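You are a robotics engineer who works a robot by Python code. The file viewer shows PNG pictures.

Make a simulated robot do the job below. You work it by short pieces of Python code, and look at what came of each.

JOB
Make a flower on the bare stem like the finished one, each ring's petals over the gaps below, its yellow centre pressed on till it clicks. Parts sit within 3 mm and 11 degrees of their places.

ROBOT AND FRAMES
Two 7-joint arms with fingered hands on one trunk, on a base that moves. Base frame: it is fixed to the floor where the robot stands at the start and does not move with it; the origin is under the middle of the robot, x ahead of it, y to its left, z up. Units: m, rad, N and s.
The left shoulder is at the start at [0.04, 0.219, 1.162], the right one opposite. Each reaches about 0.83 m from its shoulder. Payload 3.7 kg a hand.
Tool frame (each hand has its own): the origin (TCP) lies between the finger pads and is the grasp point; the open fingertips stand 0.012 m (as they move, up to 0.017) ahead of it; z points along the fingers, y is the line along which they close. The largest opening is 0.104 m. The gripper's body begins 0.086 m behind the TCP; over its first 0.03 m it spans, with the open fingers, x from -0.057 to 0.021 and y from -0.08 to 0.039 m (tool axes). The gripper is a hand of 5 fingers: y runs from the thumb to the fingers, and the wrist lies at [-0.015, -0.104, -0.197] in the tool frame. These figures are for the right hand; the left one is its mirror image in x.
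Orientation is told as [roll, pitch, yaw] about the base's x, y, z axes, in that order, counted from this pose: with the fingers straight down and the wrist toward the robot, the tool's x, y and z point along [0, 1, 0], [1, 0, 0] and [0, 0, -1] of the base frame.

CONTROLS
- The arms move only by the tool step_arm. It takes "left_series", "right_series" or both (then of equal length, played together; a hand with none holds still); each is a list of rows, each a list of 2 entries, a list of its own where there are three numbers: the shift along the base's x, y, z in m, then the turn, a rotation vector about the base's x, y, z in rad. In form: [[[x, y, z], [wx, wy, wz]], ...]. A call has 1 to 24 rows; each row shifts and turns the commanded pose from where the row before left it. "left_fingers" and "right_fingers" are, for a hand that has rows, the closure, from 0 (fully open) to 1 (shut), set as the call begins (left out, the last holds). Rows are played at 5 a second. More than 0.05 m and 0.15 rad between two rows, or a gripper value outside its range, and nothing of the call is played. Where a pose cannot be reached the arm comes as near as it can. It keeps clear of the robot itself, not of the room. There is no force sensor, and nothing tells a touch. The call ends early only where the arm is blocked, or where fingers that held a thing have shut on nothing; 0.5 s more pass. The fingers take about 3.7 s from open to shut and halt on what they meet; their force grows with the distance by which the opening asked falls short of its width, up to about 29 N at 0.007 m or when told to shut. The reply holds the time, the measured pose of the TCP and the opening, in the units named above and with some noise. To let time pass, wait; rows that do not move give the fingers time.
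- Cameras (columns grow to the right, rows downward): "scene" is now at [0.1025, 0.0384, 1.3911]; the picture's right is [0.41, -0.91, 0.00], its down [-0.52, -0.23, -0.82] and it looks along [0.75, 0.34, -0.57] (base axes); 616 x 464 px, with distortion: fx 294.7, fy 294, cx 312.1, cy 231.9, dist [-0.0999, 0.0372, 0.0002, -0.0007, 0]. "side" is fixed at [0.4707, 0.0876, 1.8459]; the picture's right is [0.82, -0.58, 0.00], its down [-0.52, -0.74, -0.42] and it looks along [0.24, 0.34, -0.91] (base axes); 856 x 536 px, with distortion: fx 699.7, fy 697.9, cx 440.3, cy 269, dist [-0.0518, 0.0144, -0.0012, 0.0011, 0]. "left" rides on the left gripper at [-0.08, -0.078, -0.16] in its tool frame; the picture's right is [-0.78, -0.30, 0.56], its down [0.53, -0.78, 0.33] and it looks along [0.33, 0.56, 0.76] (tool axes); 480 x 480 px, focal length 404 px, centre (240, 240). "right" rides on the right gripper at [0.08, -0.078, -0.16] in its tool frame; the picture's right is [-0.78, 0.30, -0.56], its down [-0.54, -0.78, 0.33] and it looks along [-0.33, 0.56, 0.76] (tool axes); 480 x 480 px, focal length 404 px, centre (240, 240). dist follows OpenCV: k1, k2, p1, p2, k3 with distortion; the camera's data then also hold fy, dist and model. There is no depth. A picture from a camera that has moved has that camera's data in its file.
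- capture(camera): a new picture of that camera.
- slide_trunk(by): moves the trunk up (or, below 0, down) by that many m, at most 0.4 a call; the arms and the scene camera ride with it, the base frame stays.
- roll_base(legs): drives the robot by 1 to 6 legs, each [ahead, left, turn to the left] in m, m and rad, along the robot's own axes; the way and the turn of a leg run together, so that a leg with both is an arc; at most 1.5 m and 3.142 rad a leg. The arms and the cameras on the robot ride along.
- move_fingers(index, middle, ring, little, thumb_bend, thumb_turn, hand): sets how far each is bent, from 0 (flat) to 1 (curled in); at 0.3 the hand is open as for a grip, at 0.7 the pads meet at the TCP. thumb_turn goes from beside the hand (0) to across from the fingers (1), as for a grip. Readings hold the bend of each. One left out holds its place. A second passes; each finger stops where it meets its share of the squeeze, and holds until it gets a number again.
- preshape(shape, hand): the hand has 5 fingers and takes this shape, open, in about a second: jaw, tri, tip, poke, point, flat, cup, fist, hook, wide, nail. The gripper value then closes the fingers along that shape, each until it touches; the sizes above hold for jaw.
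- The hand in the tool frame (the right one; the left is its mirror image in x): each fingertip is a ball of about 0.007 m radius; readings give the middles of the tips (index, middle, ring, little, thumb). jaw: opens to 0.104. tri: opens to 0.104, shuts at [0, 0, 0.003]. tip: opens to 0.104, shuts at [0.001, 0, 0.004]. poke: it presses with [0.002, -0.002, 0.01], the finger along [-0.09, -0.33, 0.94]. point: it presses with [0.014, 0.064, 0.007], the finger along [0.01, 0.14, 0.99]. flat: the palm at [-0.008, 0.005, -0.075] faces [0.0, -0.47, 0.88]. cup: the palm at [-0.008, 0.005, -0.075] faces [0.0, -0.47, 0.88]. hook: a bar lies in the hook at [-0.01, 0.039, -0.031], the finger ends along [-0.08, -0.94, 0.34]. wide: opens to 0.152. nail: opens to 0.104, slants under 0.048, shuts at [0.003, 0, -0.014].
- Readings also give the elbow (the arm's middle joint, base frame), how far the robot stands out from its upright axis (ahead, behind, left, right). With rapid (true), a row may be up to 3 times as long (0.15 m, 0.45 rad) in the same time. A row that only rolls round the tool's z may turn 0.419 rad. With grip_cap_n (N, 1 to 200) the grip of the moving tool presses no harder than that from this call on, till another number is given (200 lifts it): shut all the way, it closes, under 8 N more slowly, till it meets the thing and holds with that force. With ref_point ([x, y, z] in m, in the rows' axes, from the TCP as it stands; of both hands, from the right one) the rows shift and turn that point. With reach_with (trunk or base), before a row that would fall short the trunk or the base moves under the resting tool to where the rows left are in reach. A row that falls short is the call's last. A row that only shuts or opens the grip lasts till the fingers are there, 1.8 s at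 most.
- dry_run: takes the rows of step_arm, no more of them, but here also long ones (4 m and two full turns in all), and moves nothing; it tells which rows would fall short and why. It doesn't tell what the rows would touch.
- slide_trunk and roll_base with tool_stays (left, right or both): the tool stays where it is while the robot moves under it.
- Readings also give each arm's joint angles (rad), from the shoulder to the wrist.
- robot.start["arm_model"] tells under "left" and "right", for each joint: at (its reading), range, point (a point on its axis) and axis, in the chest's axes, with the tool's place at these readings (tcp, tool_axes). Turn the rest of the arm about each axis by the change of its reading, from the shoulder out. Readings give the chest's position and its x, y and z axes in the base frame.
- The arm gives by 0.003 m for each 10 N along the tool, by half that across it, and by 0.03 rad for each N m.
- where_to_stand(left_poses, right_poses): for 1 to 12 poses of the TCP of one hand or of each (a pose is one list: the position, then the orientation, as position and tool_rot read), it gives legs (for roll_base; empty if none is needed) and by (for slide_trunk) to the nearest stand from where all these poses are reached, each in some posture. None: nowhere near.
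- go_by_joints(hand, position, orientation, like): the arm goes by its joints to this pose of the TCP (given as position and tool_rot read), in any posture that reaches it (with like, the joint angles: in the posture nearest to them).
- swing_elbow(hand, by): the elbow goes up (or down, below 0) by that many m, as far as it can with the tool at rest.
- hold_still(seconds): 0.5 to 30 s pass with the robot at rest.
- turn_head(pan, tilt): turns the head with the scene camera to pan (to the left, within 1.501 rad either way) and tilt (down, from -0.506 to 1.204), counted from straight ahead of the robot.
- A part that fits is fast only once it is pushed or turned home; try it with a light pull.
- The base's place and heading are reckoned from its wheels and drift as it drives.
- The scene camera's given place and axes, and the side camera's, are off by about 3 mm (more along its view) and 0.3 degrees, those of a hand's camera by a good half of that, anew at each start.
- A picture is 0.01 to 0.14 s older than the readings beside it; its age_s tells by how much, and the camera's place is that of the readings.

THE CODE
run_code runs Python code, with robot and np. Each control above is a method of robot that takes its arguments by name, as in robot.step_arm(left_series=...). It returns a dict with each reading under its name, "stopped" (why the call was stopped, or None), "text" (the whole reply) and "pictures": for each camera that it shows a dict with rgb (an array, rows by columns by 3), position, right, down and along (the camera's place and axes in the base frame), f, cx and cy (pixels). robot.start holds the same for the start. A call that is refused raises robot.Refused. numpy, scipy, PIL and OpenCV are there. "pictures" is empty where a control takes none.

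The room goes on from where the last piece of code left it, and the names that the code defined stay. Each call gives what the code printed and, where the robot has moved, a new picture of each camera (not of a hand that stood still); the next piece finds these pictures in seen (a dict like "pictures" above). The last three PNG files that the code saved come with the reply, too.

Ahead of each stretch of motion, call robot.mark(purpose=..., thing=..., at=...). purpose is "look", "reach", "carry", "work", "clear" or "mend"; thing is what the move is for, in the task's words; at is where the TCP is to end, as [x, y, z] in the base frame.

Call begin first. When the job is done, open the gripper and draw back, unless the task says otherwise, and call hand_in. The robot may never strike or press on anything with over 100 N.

Request:
begin()

```text
The code runs in /workdir/runs/start0.
time_s: 0.0
left_position: [0.3456, 0.3353, 1.1087]
left_tool_rot: [-0.001, 0.002, 0.0]
left_opening: 0.1038
left_shape: jaw
left_bend: [0.3, 0.3, 0.3, 0.3, 0.3, 0.97]
left_fingertips: [[-0.006, 0.0586, 0.004], [0.011, 0.0593, 0.0041], [0.0281, 0.0601, 0.0003], [0.0423, 0.0575, -0.0185], [0.0, -0.0589, 0.0019]]
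left_joint angles: [0.312, 1.585, 0.318, 2.328, 1.569, -1.55, 0.763]
left_elbow: [0.0517, 0.5358, 1.1763]
right_position: [0.4273, 0.0112, 1.1422]
right_tool_rot: [0.001, 0.001, 0.001]
right_opening: 0.104
right_shape: jaw
right_bend: [0.3, 0.3, 0.3, 0.3, 0.3, 0.97]
right_fingertips: [[0.0057, 0.058, 0.0027], [-0.0113, 0.0588, 0.0038], [-0.0286, 0.0585, -0.0002], [-0.0428, 0.0572, -0.0189], [-0.0003, -0.0585, 0.0019]]
right_joint angles: [1.925, 0.291, -1.34, 1.871, -1.799, 1.784, -1.62]
right_elbow: [0.329, -0.2917, 1.2746]
trunk travel left (down, up): [-0.399, 0.073]
robot x, y, heading: [0.0006, -0.0011, -0.002]
stands out: [0.502, 0.345, 0.605, 0.35]
chest position: [0.0012, 0.0016, 1.1615]
chest axes: [[1.0, 0.0, -0.0013], [0.0, 1.0, -0.0017], [0.0013, 0.0017, 1.0]]
head pan, tilt: [0.419, 0.6]
at 0 s; pictures: scene, right, left, side
```

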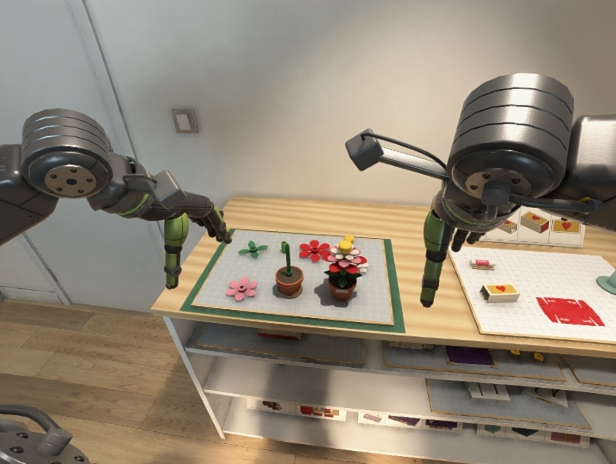

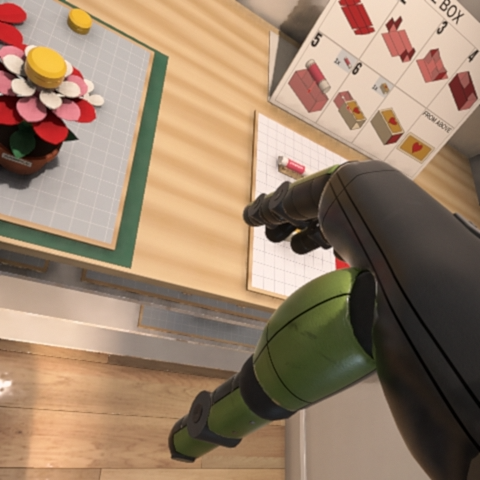

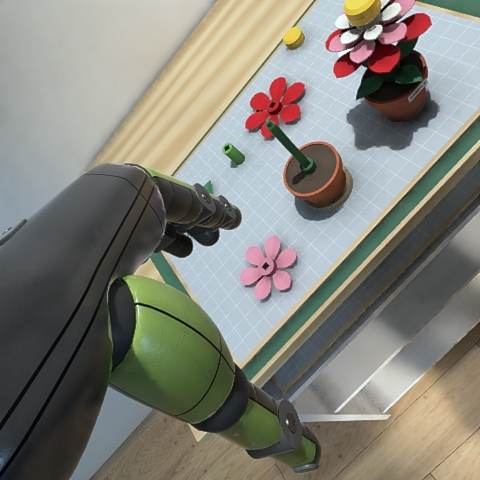

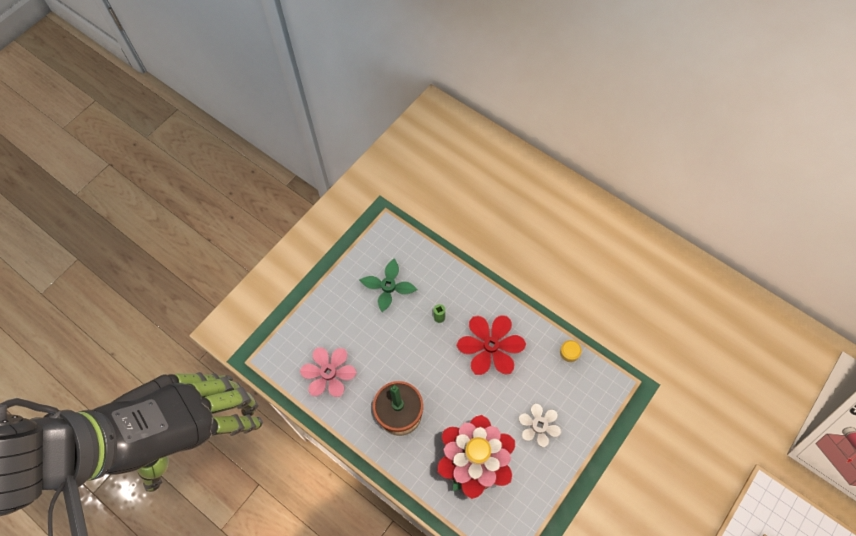

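```python
import numpy as np, cv2
from PIL import Image
S=robot.start
print(S.keys())
for k,p in S['pictures'].items():
    print(k,{kk:(vv if kk!='rgb' else vv.shape) for kk,vv in p.items()})
def crop(p,x0,y0,x1,y1,s,name):
    im=p['rgb'] if isinstance(p,dict) else p
    c=cv2.resize(im[y0:y1,x0:x1],None,fx=s,fy=s,interpolation=cv2.INTER_CUBIC)
    Image.fromarray(c).save(name)
P=S['pictures']
crop(P['side'],280,230,620,520,4,'a.png')
crop(P['scene'],200,220,400,330,7,'b.png')
crop(P['left'],200,0,480,320,4,'c.png')
print(S['arm_model'])
```

```text
dict_keys(['stopped', 'text', 'time_s', 'left_position', 'left_tool_rot', 'left_opening', 'left_shape', 'left_bend', 'left_fingertips', 'left_joint angles', 'left_elbow', 'right_position', 'right_tool_rot', 'right_opening', 'right_shape', 'right_bend', 'right_fingertips', 'right_joint angles', 'right_elbow', 'trunk travel left (down, up)', 'robot x, y, heading', 'stands out', 'chest position', 'chest axes', 'head pan, tilt', 'pictures', 'arm_model'])
scene {'position': array([0.1025, 0.0384, 1.3911]), 'right': array([ 0.4074, -0.9133,  0.0011]), 'down': array([-0.5167, -0.2314, -0.8243]), 'along': array([ 0.753 ,  0.3352, -0.5662]), 'f': 294.7, 'cx': 312.1, 'cy': 231.9, 'fy': 294.0, 'dist': array([-0.0999,  0.0372,  0.0002, -0.0007,  0.    ]), 'model': 'radial', 'age_s': 0.024, 'rgb': (464, 616, 3)}
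right {'position': array([0.3496, 0.091 , 1.3012]), 'right': array([ 0.2963, -0.7762,  0.5566]), 'down': array([-0.7764, -0.535 , -0.3329]), 'along': array([ 0.5562, -0.3336, -0.7612]), 'f': 403.8, 'cx': 240.0, 'cy': 240.0, 'age_s': 0.027, 'rgb': (480, 480, 3)}
left {'position': array([0.2675, 0.2559, 1.2701]), 'right': array([-0.2976, -0.7766, -0.5554]), 'down': array([-0.7772,  0.5349, -0.3315]), 'along': array([ 0.5544,  0.3329, -0.7627]), 'f': 403.8, 'cx': 240.0, 'cy': 240.0, 'age_s': 0.021, 'rgb': (480, 480, 3)}
side {'position': array([0.4707, 0.0876, 1.8459]), 'right': array([ 0.8161, -0.5779,  0.    ]), 'down': array([-0.5248, -0.7412, -0.4185]), 'along': array([ 0.2418,  0.3415, -0.9082]), 'f': 699.7, 'cx': 440.3, 'cy': 269.0, 'fy': 697.9, 'dist': array([-0.0518,  0.0144, -0.0012,  0.0011,  0.    ]), 'model': 'radial', 'age_s': 0.048, 'rgb': (536, 856, 3)}
{'left': {'at': [0.31206, 1.58511, 0.31713, 2.32844, 1.5687, -1.54968, 0.76201], 'range': [[-1.15192, 2.96706], [-0.40143, 2.56563], [-2.56563, 2.56563], [0.03491, 2.51327], [-2.86234, 2.86234], [-2.00713, 2.00713], [-3.00197, 3.00197]], 'point': [[0.0386, 0.1486, 0.0009], [0.0386, 0.2171, 0.001], [0.0381, 0.3123, 0.0025], [0.0533, 0.5342, 0.0176], [0.1196, 0.4839, 0.0651], [0.2371, 0.3463, 0.1483], [0.2702, 0.3464, 0.1044]], 'axis': [[0.0, -1.0, -0.0017], [0.9513, -0.0005, 0.3081], [0.0044, -0.9999, -0.0153], [0.5894, 0.0149, -0.8077], [-0.5898, 0.6911, -0.4177], [-0.5507, -0.7225, -0.4179], [-0.603, -0.0018, 0.7977]], 'slides': [False, False, False, False, False, False, False], 'tcp': [0.3418, 0.3317, -0.0489], 'tool_axes': [[0.0, 1.0, 0.0023], [1.0, 0.0, 0.0015], [0.0015, 0.0023, -1.0]]}, 'right': {'at': [1.9251, 0.29217, -1.34129, 1.87134, -1.80031, 1.78425, -1.61897], 'range': [[-1.15192, 2.96706], [-0.40143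, 2.56563], [-2.56563, 2.56563], [0.03491, 2.51327], [-2.86234, 2.86234], [-2.00713, 2.00713], [-3.00197, 3.00197]], 'point': [[0.0386, -0.1526, 0.0004], [0.0386, -0.2211, 0.0003], [0.124, -0.2486, 0.0319], [0.327, -0.2941, 0.1121], [0.3368, -0.2026, 0.1391], [0.3188, -0.0084, 0.1789], [0.352, -0.0083, 0.135]], 'axis': [[0.0, -1.0, -0.0017], [0.3482, 0.0016, -0.9374], [0.8977, -0.2887, 0.3329], [-0.4005, -0.2194, 0.8896], [-0.0903, 0.9756, 0.2], [-0.7968, 0.0497, -0.6021], [0.603, 0.0021, -0.7978]], 'slides': [False, False, False, False, False, False, False], 'tcp': [0.4235, 0.0071, -0.0182], 'tool_axes': [[-0.0001, 1.0, 0.0027], [1.0, 0.0, 0.0014], [0.0014, 0.0027, -1.0]]}}
at 0 s; pictures: a.png, b.png, c.png
```

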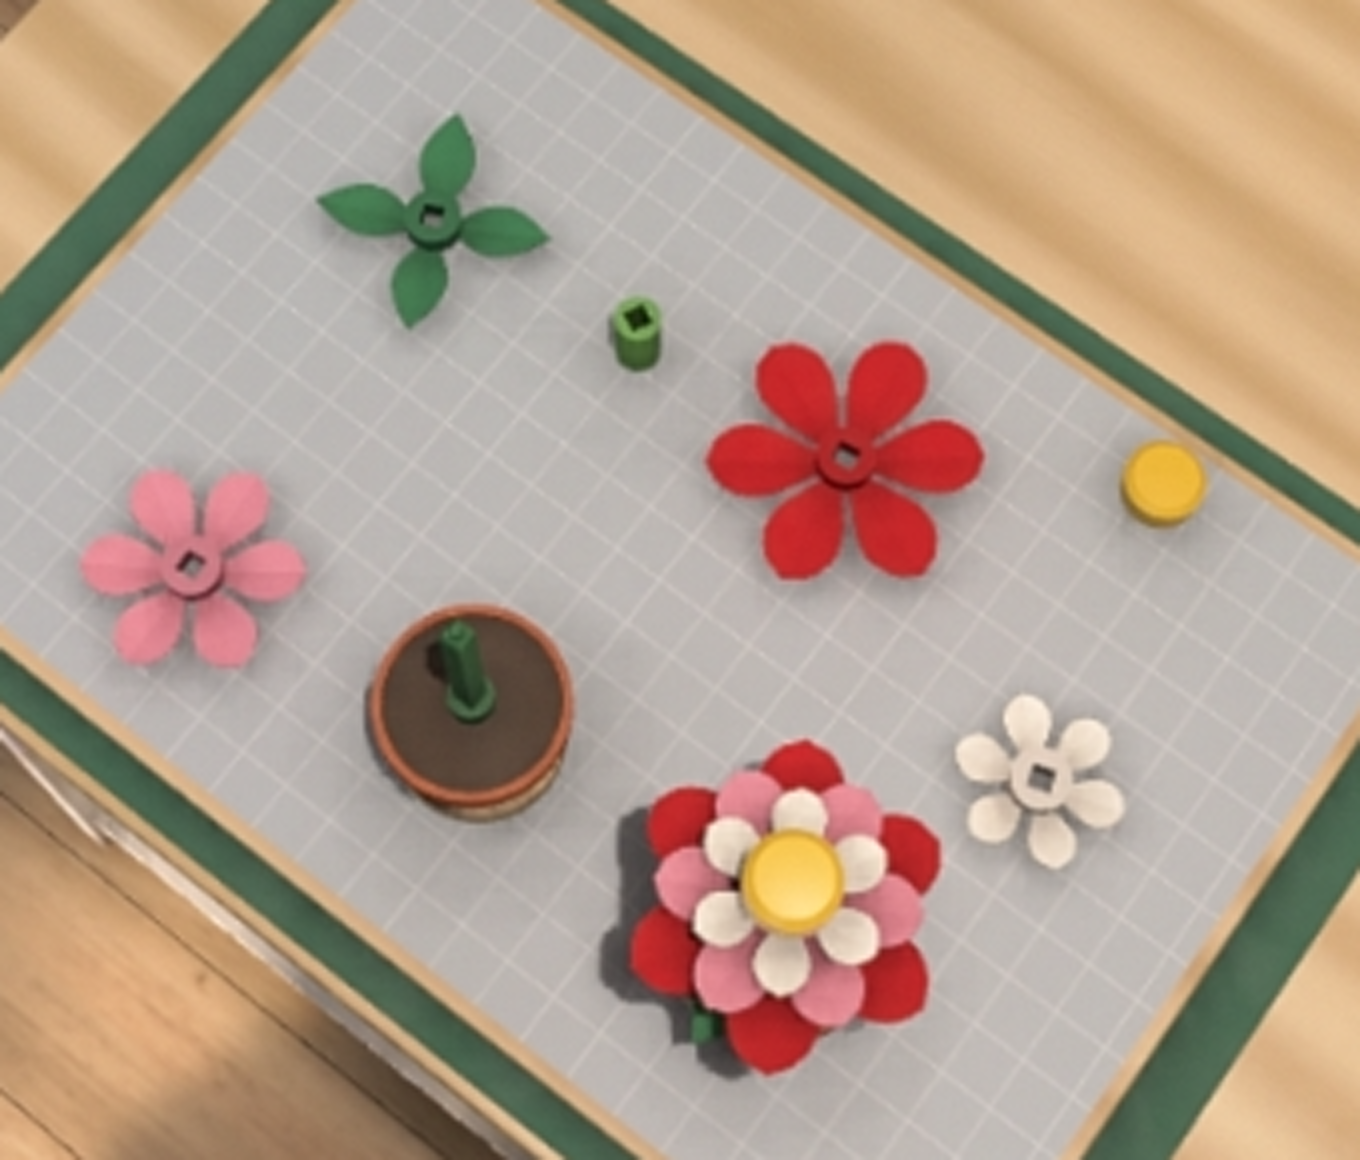

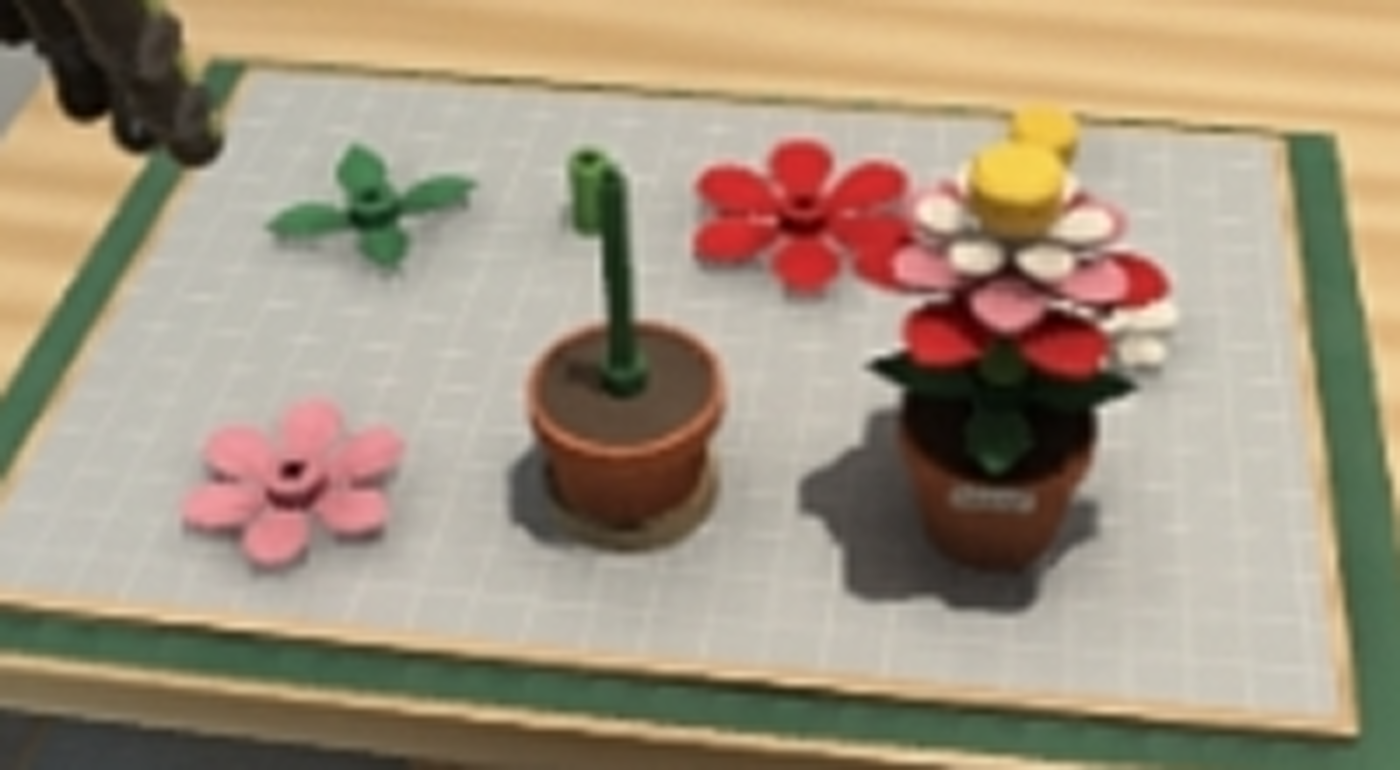

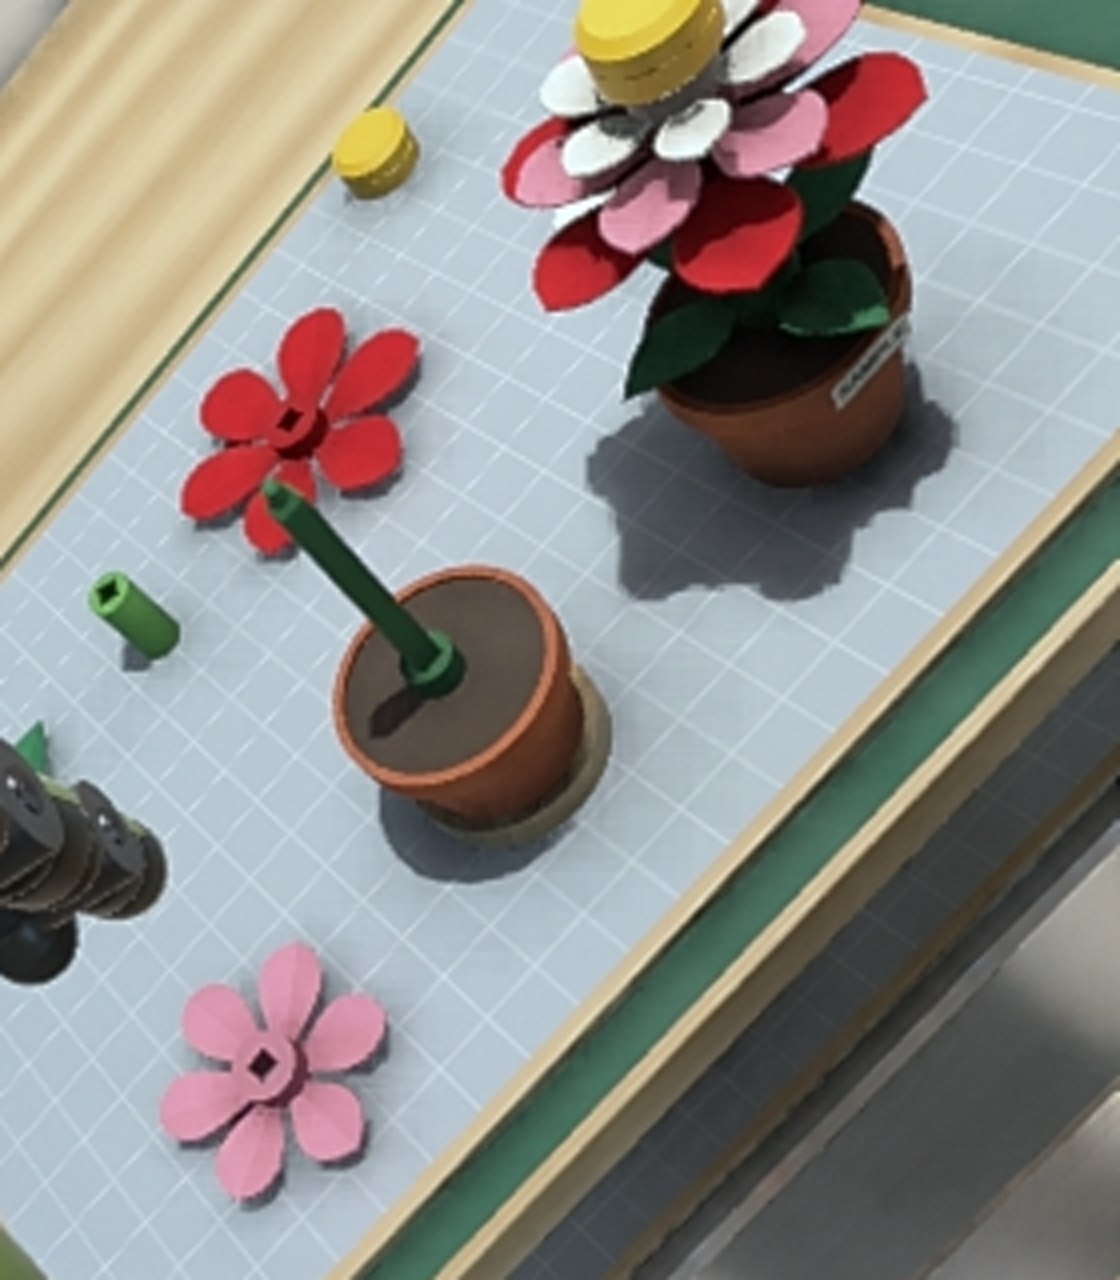

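```python
def avgcap(cam,n=8):
    ps=[robot.capture(camera=cam)['pictures'][cam] for i in range(n)]
    p=dict(ps[-1]); p['rgbf']=np.mean([q['rgb'].astype(float) for q in ps],0); p['rgb']=np.clip(p['rgbf']+.5,0,255).astype(np.uint8)
    for k in ['position','right','down','along']: p[k]=np.mean([q[k] for q in ps],0)
    return p
def Kd(p):
    K=np.array([[p['f'],0,p['cx']],[0,p.get('fy',p['f']),p['cy']],[0,0,1.]]); d=np.array(p.get('dist',np.zeros(5)),float); return K,d
def Rc(p):
    R=np.array([p['right'],p['down'],p['along']],float); u,s,vt=np.linalg.svd(R); return u@vt
def proj(p,X):
    X=np.atleast_2d(np.array(X,float)); K,d=Kd(p); Y=(X-p['position'])@Rc(p).T
    uv,_=cv2.projectPoints(Y,np.zeros(3),np.zeros(3),K,d); return uv[:,0]
def ray(p,uv):
    K,d=Kd(p); uv=np.array(uv,float).reshape(-1,1,2)
    n=cv2.undistortPointsIter(uv,K,d,None,None,(3,50,1e-9))[:,0]
    r=np.c_[n,np.ones(len(n))]@Rc(p); return r/np.linalg.norm(r,axis=1)[:,None]
def onz(p,uv,z):
    r=ray(p,uv); t=(z-p['position'][2])/r[:,2]; return p['position']+r*t[:,None]
def tri(obs):
    A=np.zeros((3,3));b=np.zeros(3)
    for p,uv in obs:
        r=ray(p,uv)[0]; M=np.eye(3)-np.outer(r,r); A+=M; b+=M@p['position']
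    X=np.linalg.solve(A,b)
    return X,[np.round(proj(p,X)[0]-np.array(uv),1).tolist() for p,uv in obs]
A0={c:avgcap(c) for c in ['side','scene','left','right']}
np.set_printoptions(precision=4,suppress=True)
for c in A0: print(c,A0[c]['position'],A0[c]['along'])
crop(A0['right'],0,0,160,200,6,'a.png')
crop(A0['left'],240,100,370,230,9,'b.png')
crop(A0['left'],310,0,450,140,8,'c.png')
r=robot.capture(camera='side'); print(r['time_s'])
```

```text
side [0.4707 0.0876 1.8459] [ 0.2418  0.3415 -0.9082]
scene [0.1025 0.0384 1.3911] [ 0.753   0.3352 -0.5662]
left [0.2675 0.2559 1.2701] [ 0.5544  0.3329 -0.7627]
right [0.3496 0.091  1.3012] [ 0.5562 -0.3336 -0.7612]
Traceback (most recent call last):
  File "code2", line 32, in <module>
    r=robot.capture(camera='side'); print(r['time_s'])
                                          ~^^^^^^^^^^
KeyError: 'time_s'
at 0 s; pictures: a.png, b.png, c.png
```

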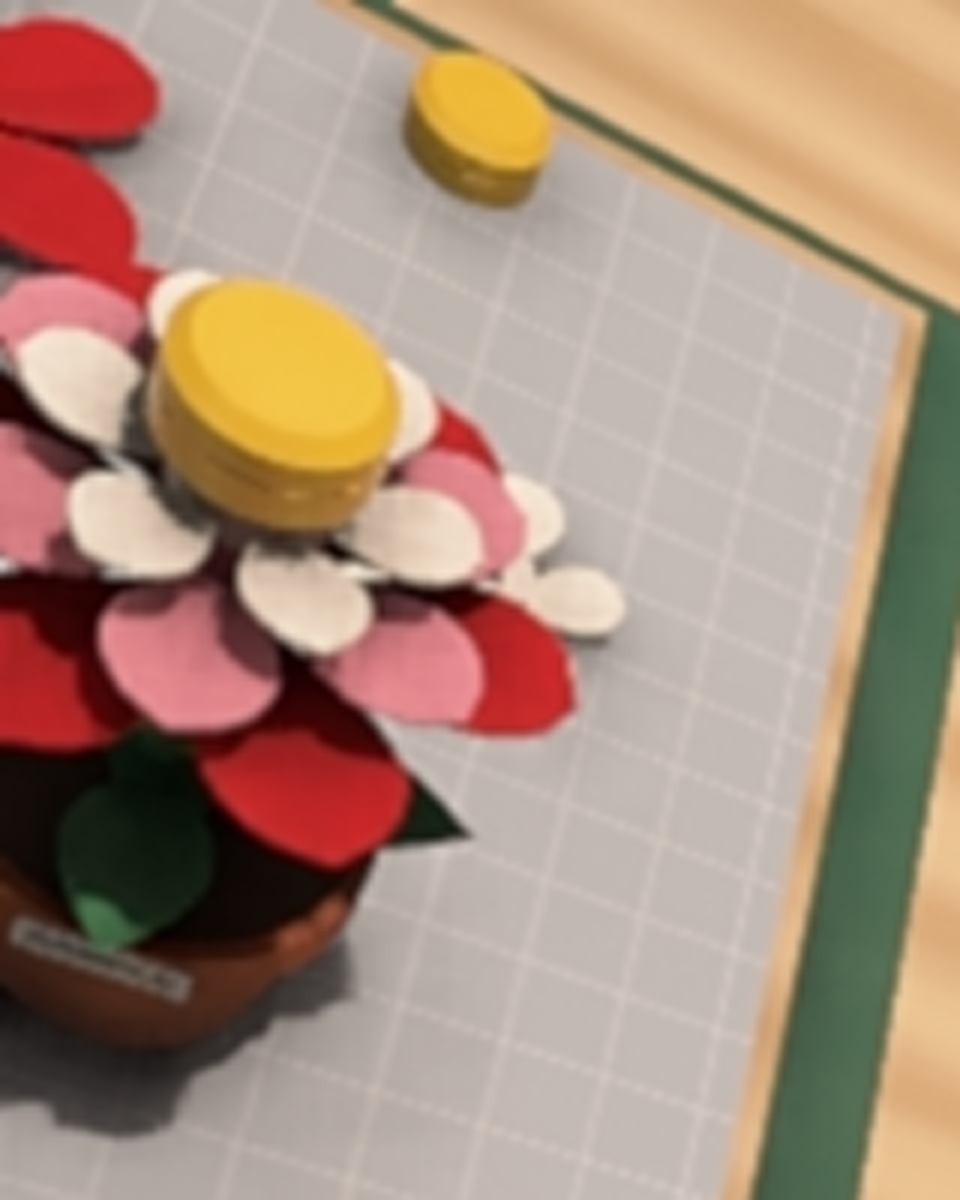

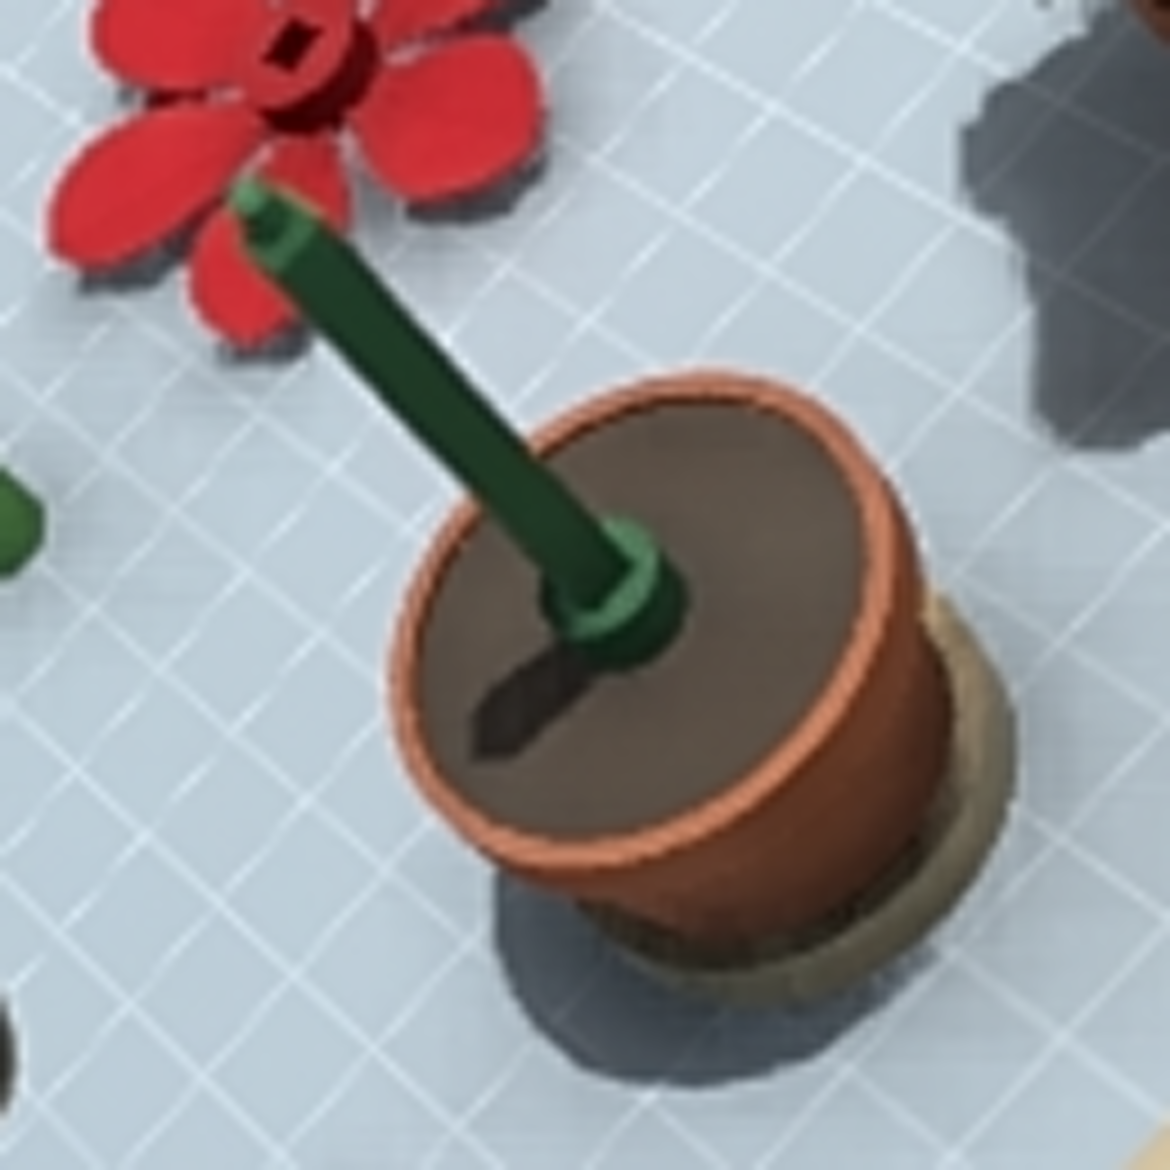

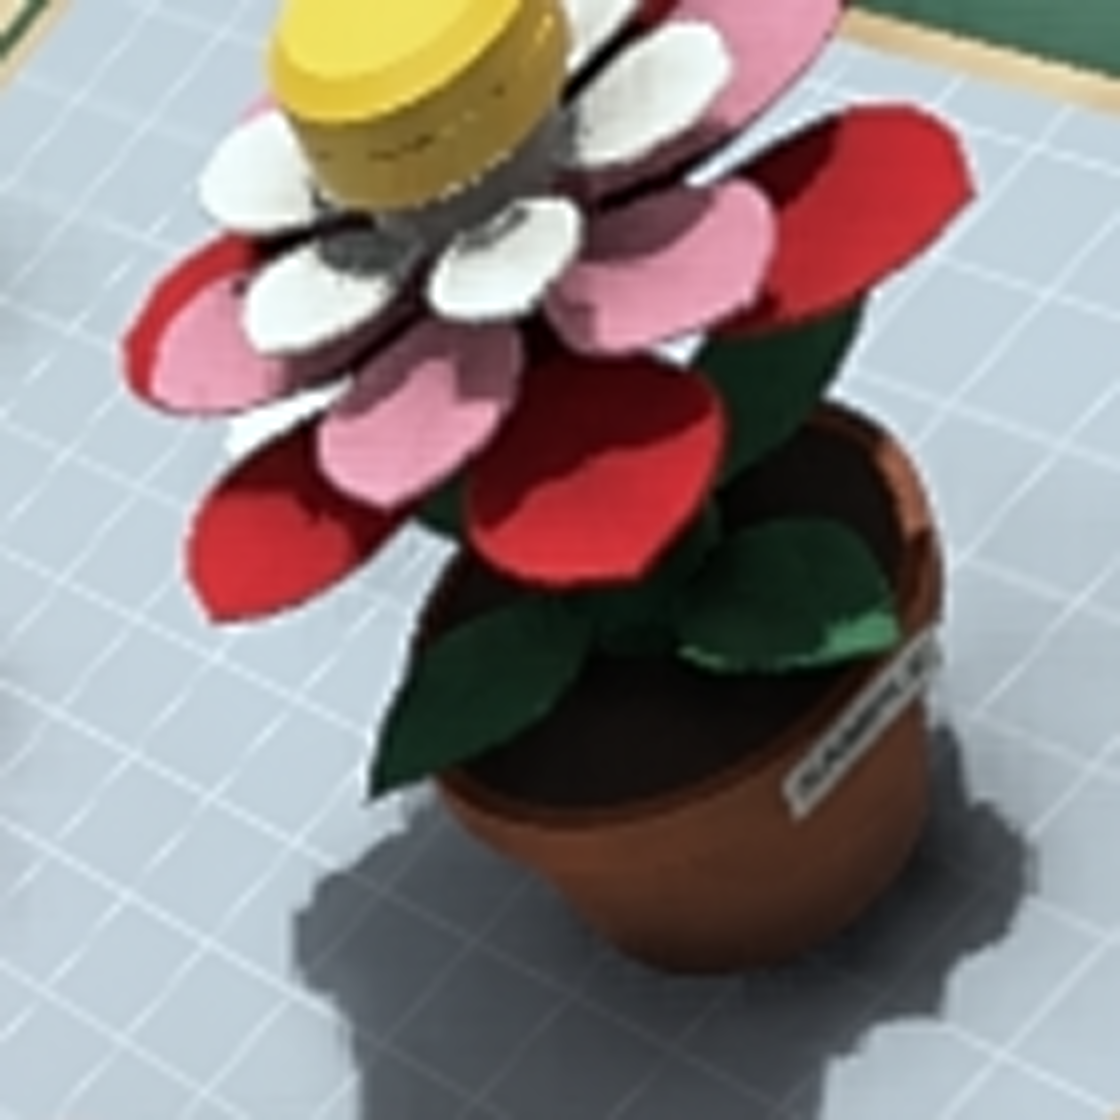

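```python
sd,sc,lf,rt=A0['side'],A0['scene'],A0['left'],A0['right']
F={
'leaf':[(sd,(388,283.75)),(sc,(253,247.6))],
'tube':[(sd,(439.25,309.25)),(lf,(227.5,147.75)),(sc,(284,242.6))],
'red':[(sd,(491.5,343.5)),(lf,(272.5,105)),(sc,(314.6,249))],
'yel':[(sd,(571.25,349.75)),(lf,(292.75,35.25)),(sc,(349.3,237.9)),(rt,(80.3,18))],
'pink':[(sd,(327.75,371)),(lf,(265.5,265.75)),(sc,(241.9,287.1))],
'tip':[(sd,(394.25,387.5)),(lf,(267.75,121.75)),(sc,(287.1,243.9))],
'syel':[(sd,(478.25,450)),(sc,(345.3,244.3)),(rt,(46.7,60.3))],
'collar':[(sd,(280+470/4,230+697/4)),(lf,(240+600/9,100+580/9)),(sc,(200+623/7,220+368/7))],
'boardFR':[(sd,(641,382)),(rt,(927/6,313/6)),(sc,(200+1288/7,220+136/7))],
}
for k,o in F.items(): print(k,*tri(o))
crop(sd,350,250,460,330,12,'a.png')
crop(sd,365,370,435,440,16,'b.png')
crop(sd,420,390,570,510,9,'c.png')
```

```text
leaf [0.6532 0.4772 0.8678] [[2.3, 1.4], [-1.4, -0.3]]
tube [0.6874 0.3902 0.8901] [[2.4, 2.0], [-0.4, 0.8], [-1.1, -0.5]]
red [0.7235 0.3097 0.8672] [[1.9, 1.8], [-0.2, 0.9], [-0.9, -0.5]]
yel [0.8111 0.2334 0.8725] [[2.0, 1.8], [-1.0, 0.1], [-1.0, -0.7], [-0.5, 1.9]]
pink [0.5058 0.4125 0.8677] [[2.5, 1.5], [-0.1, 0.5], [-1.5, -0.4]]
tip [0.5565 0.3032 1.0017] [[1.8, 1.5], [0.1, 1.2], [-0.9, -0.7]]
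syel [0.5944 0.181  1.0134] [[2.1, 1.0], [-0.7, -1.2], [-2.3, 2.8]]
collar [0.5559 0.3029 0.9171] [[2.0, 1.6], [0.2, 1.1], [-1.1, -0.7]]
boardFR [0.8676 0.1386 0.8587] [[2.3, 1.7], [-0.6, 1.9], [-1.3, -1.0]]
at 0 s; pictures: a.png, b.png, c.png
```

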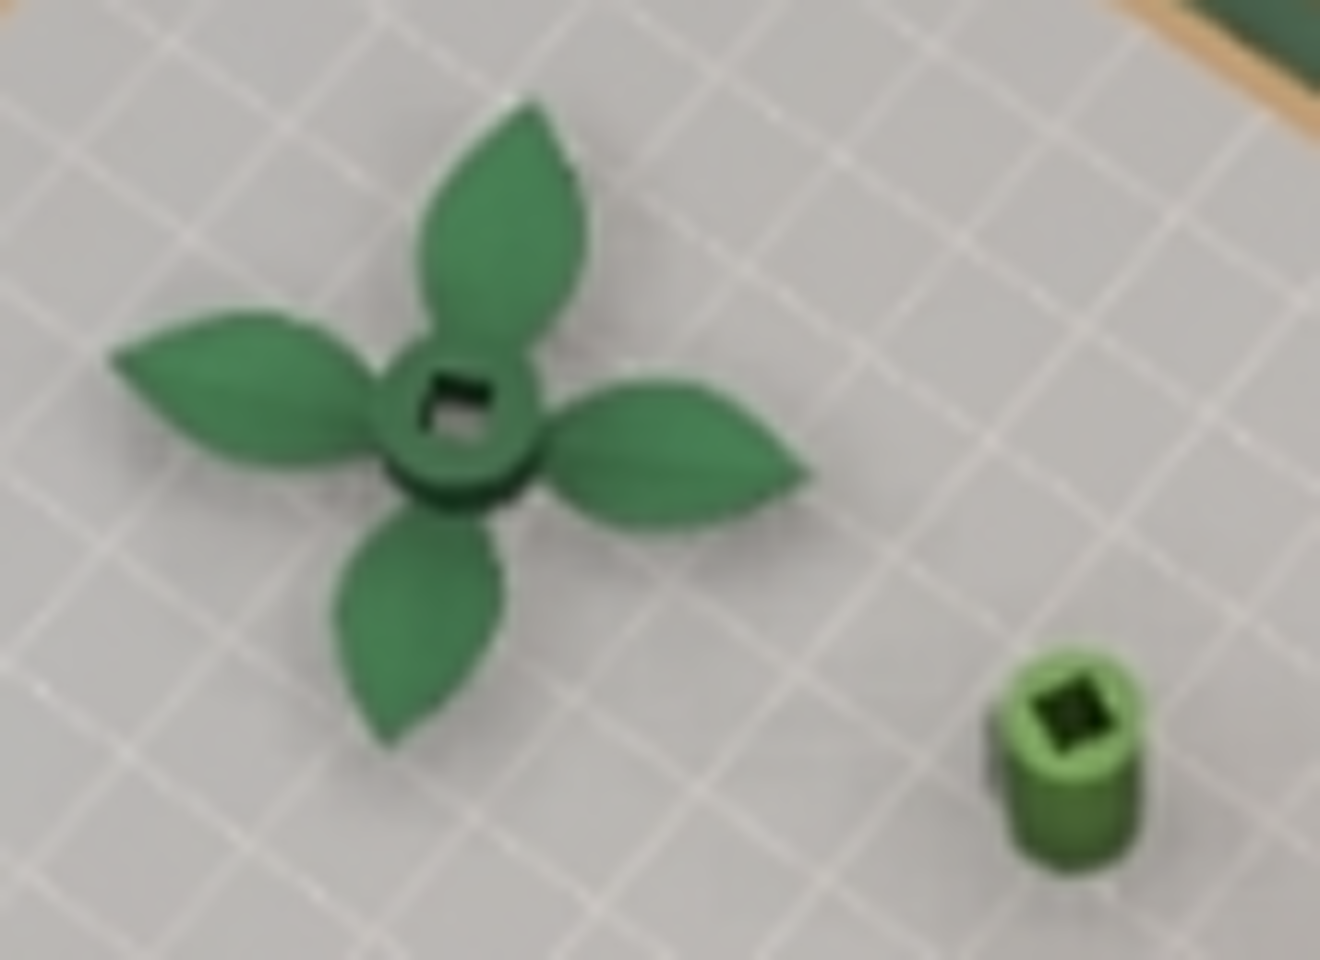

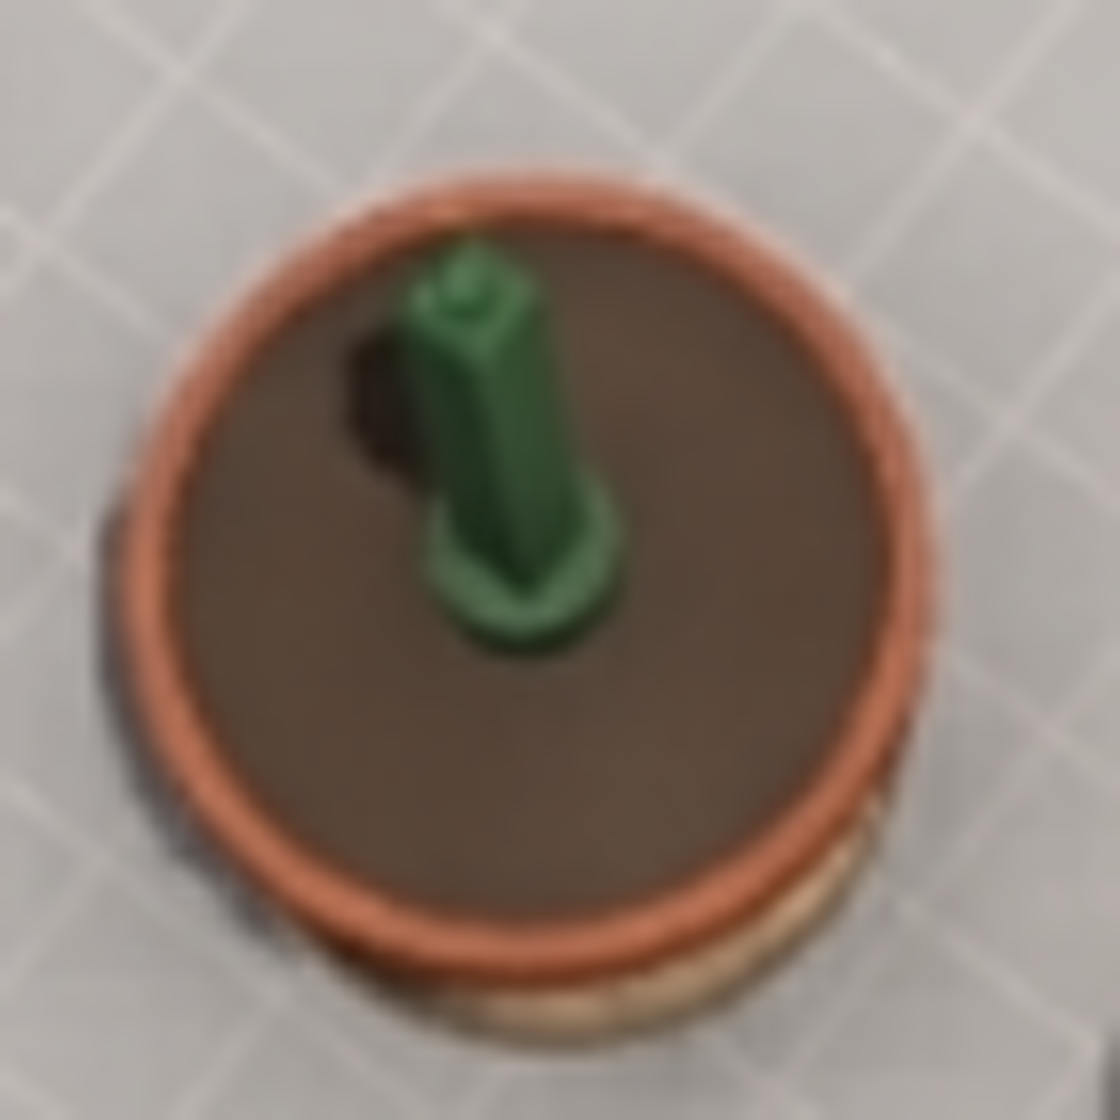

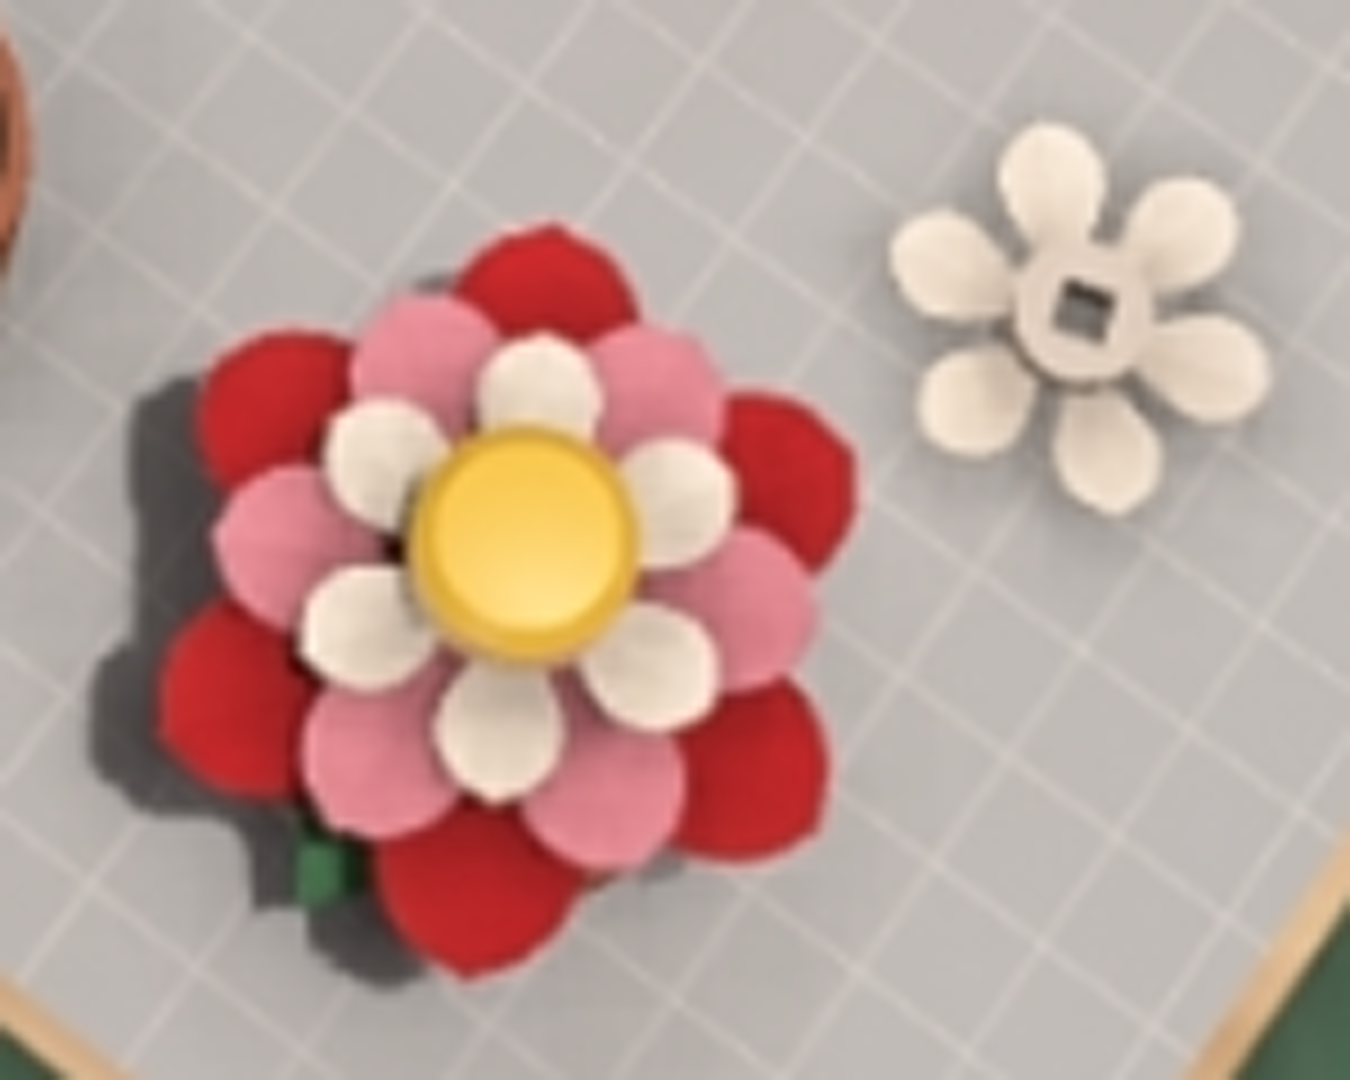

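```python
def rect(p,xr,yr,z,res):
    # picture: up = +x, left = +y
    xs=np.arange(xr[1],xr[0],-res)-res/2; ys=np.arange(yr[1],yr[0],-res)-res/2
    X,Y=np.meshgrid(xs,ys,indexing='ij')
    uv=fproj(p,np.c_[X.ravel(),Y.ravel(),np.full(X.size,z)]).reshape(X.shape+(2,)).astype(np.float32)-0.5
    im=p.get('rgbf',p['rgb']).astype(np.float32)
    return cv2.remap(im,uv[...,0],uv[...,1],cv2.INTER_CUBIC)
def fproj(p,X):
    X=np.atleast_2d(np.array(X,float)); K,d=Kd(p); Y=(X-p['position'])@Rc(p).T
    x=Y[:,0]/Y[:,2]; y=Y[:,1]/Y[:,2]; r2=x*x+y*y; k=1+d[0]*r2+d[1]*r2*r2+d[4]*r2**3
    xd=x*k+2*d[2]*x*y+d[3]*(r2+2*x*x); yd=y*k+d[2]*(r2+2*y*y)+2*d[3]*x*y
    return np.c_[K[0,0]*xd+K[0,2],K[1,1]*yd+K[1,2]]
proj=fproj
def u8(a): return np.clip(a,0,255).astype(np.uint8)
ims=[u8(rect(A0[c],(0.40,0.90),(0.0,0.64),0.856,0.001)) for c in ['side','scene','left','right']]
Image.fromarray(np.vstack([np.hstack(ims[:2]),np.hstack(ims[2:])])).save('a.png')
```

```text
at 0 s; pictures: a.png
```

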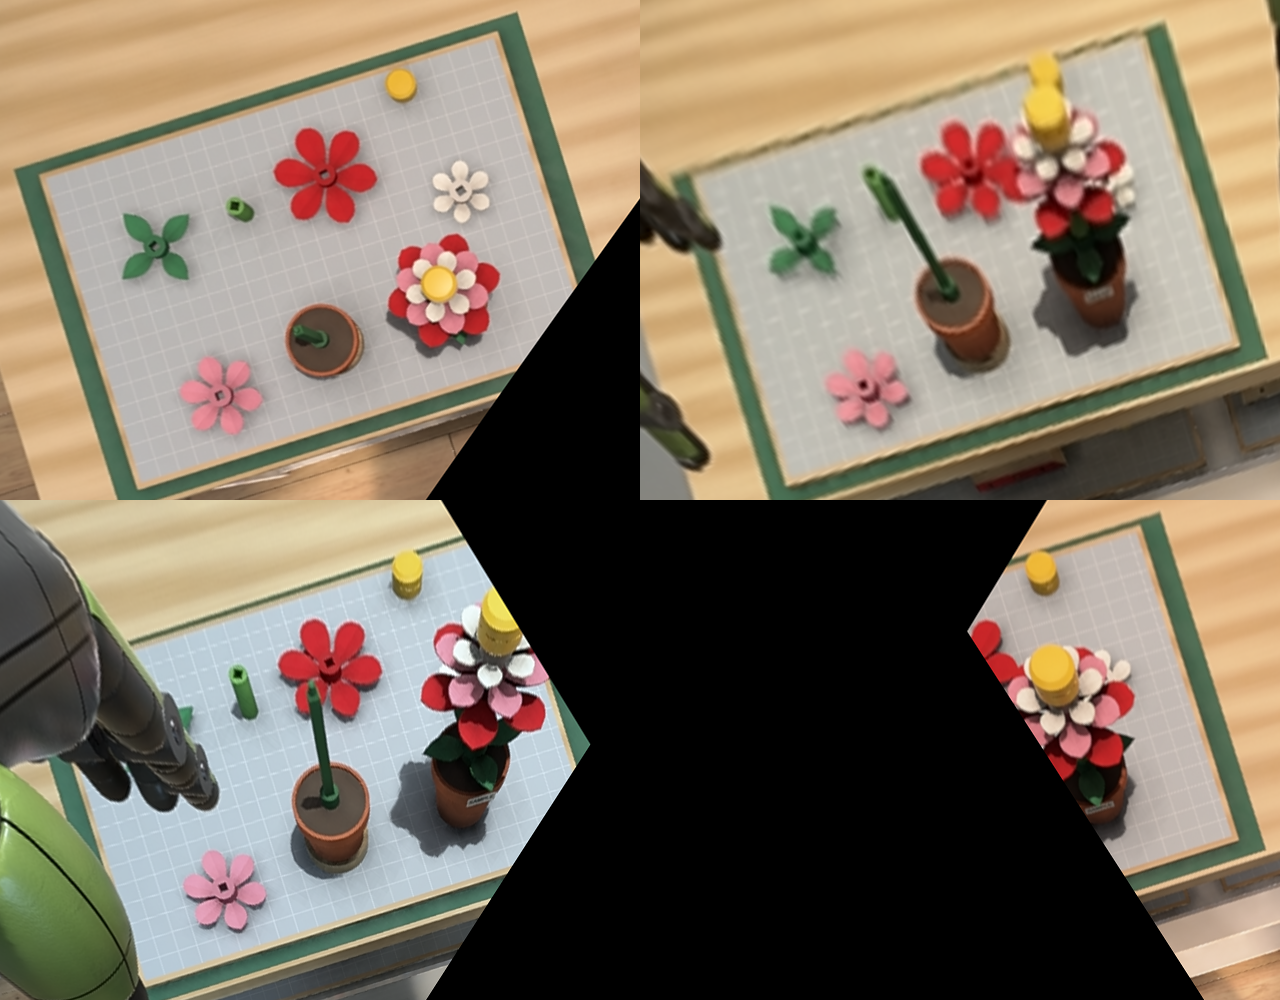

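```python
from scipy.spatial.transform import Rotation as Rot
from scipy.optimize import least_squares, minimize
from scipy import ndimage as ndi
def Rz(a): return Rot.from_euler('z',a).as_matrix()
def samp(im,uv,order=3):
    return ndi.map_coordinates(im,[uv[...,1]-.5,uv[...,0]-.5],order=order,mode='nearest')
def rectb(p,O,yaw,ar,br,res,z=0):
    a=np.arange(ar[1],ar[0],-res)-res/2; b=np.arange(br[1],br[0],-res)-res/2
    A,B=np.meshgrid(a,b,indexing='ij'); X=np.c_[A.ravel(),B.ravel(),np.full(A.size,z)]@Rz(yaw).T+O
    uv=fproj(p,X).reshape(A.shape+(2,)).astype(np.float32)-.5
    return cv2.remap(p.get('rgbf',p['rgb']).astype(np.float32),uv[...,0],uv[...,1],cv2.INTER_CUBIC),a,b
O=np.array([0.9-0.031,0.64-0.498,0.856])+Rz(np.radians(17.45))@np.array([-0.165,0.24,0])
print(O)
ims=[]
for c in ['side','left']:
    im,a,b=rectb(A0[c],O,np.radians(17.45),(-.18,.18),(-.26,.26),0.0005); ims.append(u8(im))
    g=im.mean(2); h=g-ndi.gaussian_filter(g,6); h=np.clip(h,-6,6)
    from scipy.signal import find_peaks
    pa=h[:,80:-80].mean(1); pb=h[80:-80].mean(0)
    print(c,a[find_peaks(pa,distance=25,height=1)[0]],b[find_peaks(pb,distance=25,height=1)[0]])
Image.fromarray(np.vstack(ims)).save('a.png')
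```

```text
[0.6396 0.3215 0.856 ]
side [ 0.1637  0.1407  0.1207  0.1002  0.0802  0.0602  0.0402  0.0202  0.0002
 -0.0198 -0.0398 -0.0603 -0.0803 -0.1003 -0.1203 -0.1403 -0.1618] [ 0.2397  0.2152  0.1952  0.1757  0.1552  0.1352  0.1152  0.0952  0.0747
  0.0547  0.0347  0.0147 -0.0048 -0.0253 -0.0453 -0.0653 -0.0858 -0.1058
 -0.1263 -0.1463 -0.1658 -0.1858 -0.2058 -0.2373]
left [ 0.1752  0.1587  0.1412  0.1212  0.1012  0.0607  0.0212  0.0007 -0.0198
 -0.0398 -0.0593 -0.0793 -0.0998 -0.1198 -0.1398 -0.1618] [ 0.2287  0.2107  0.1907  0.1712  0.1507  0.1312  0.1172  0.1027  0.0902
  0.0702  0.0502  0.0302  0.0102 -0.0298 -0.0498 -0.0703 -0.0903 -0.1108
 -0.1308 -0.1508 -0.1708 -0.1908 -0.2108 -0.2383]
at 0 s; pictures: a.png
```

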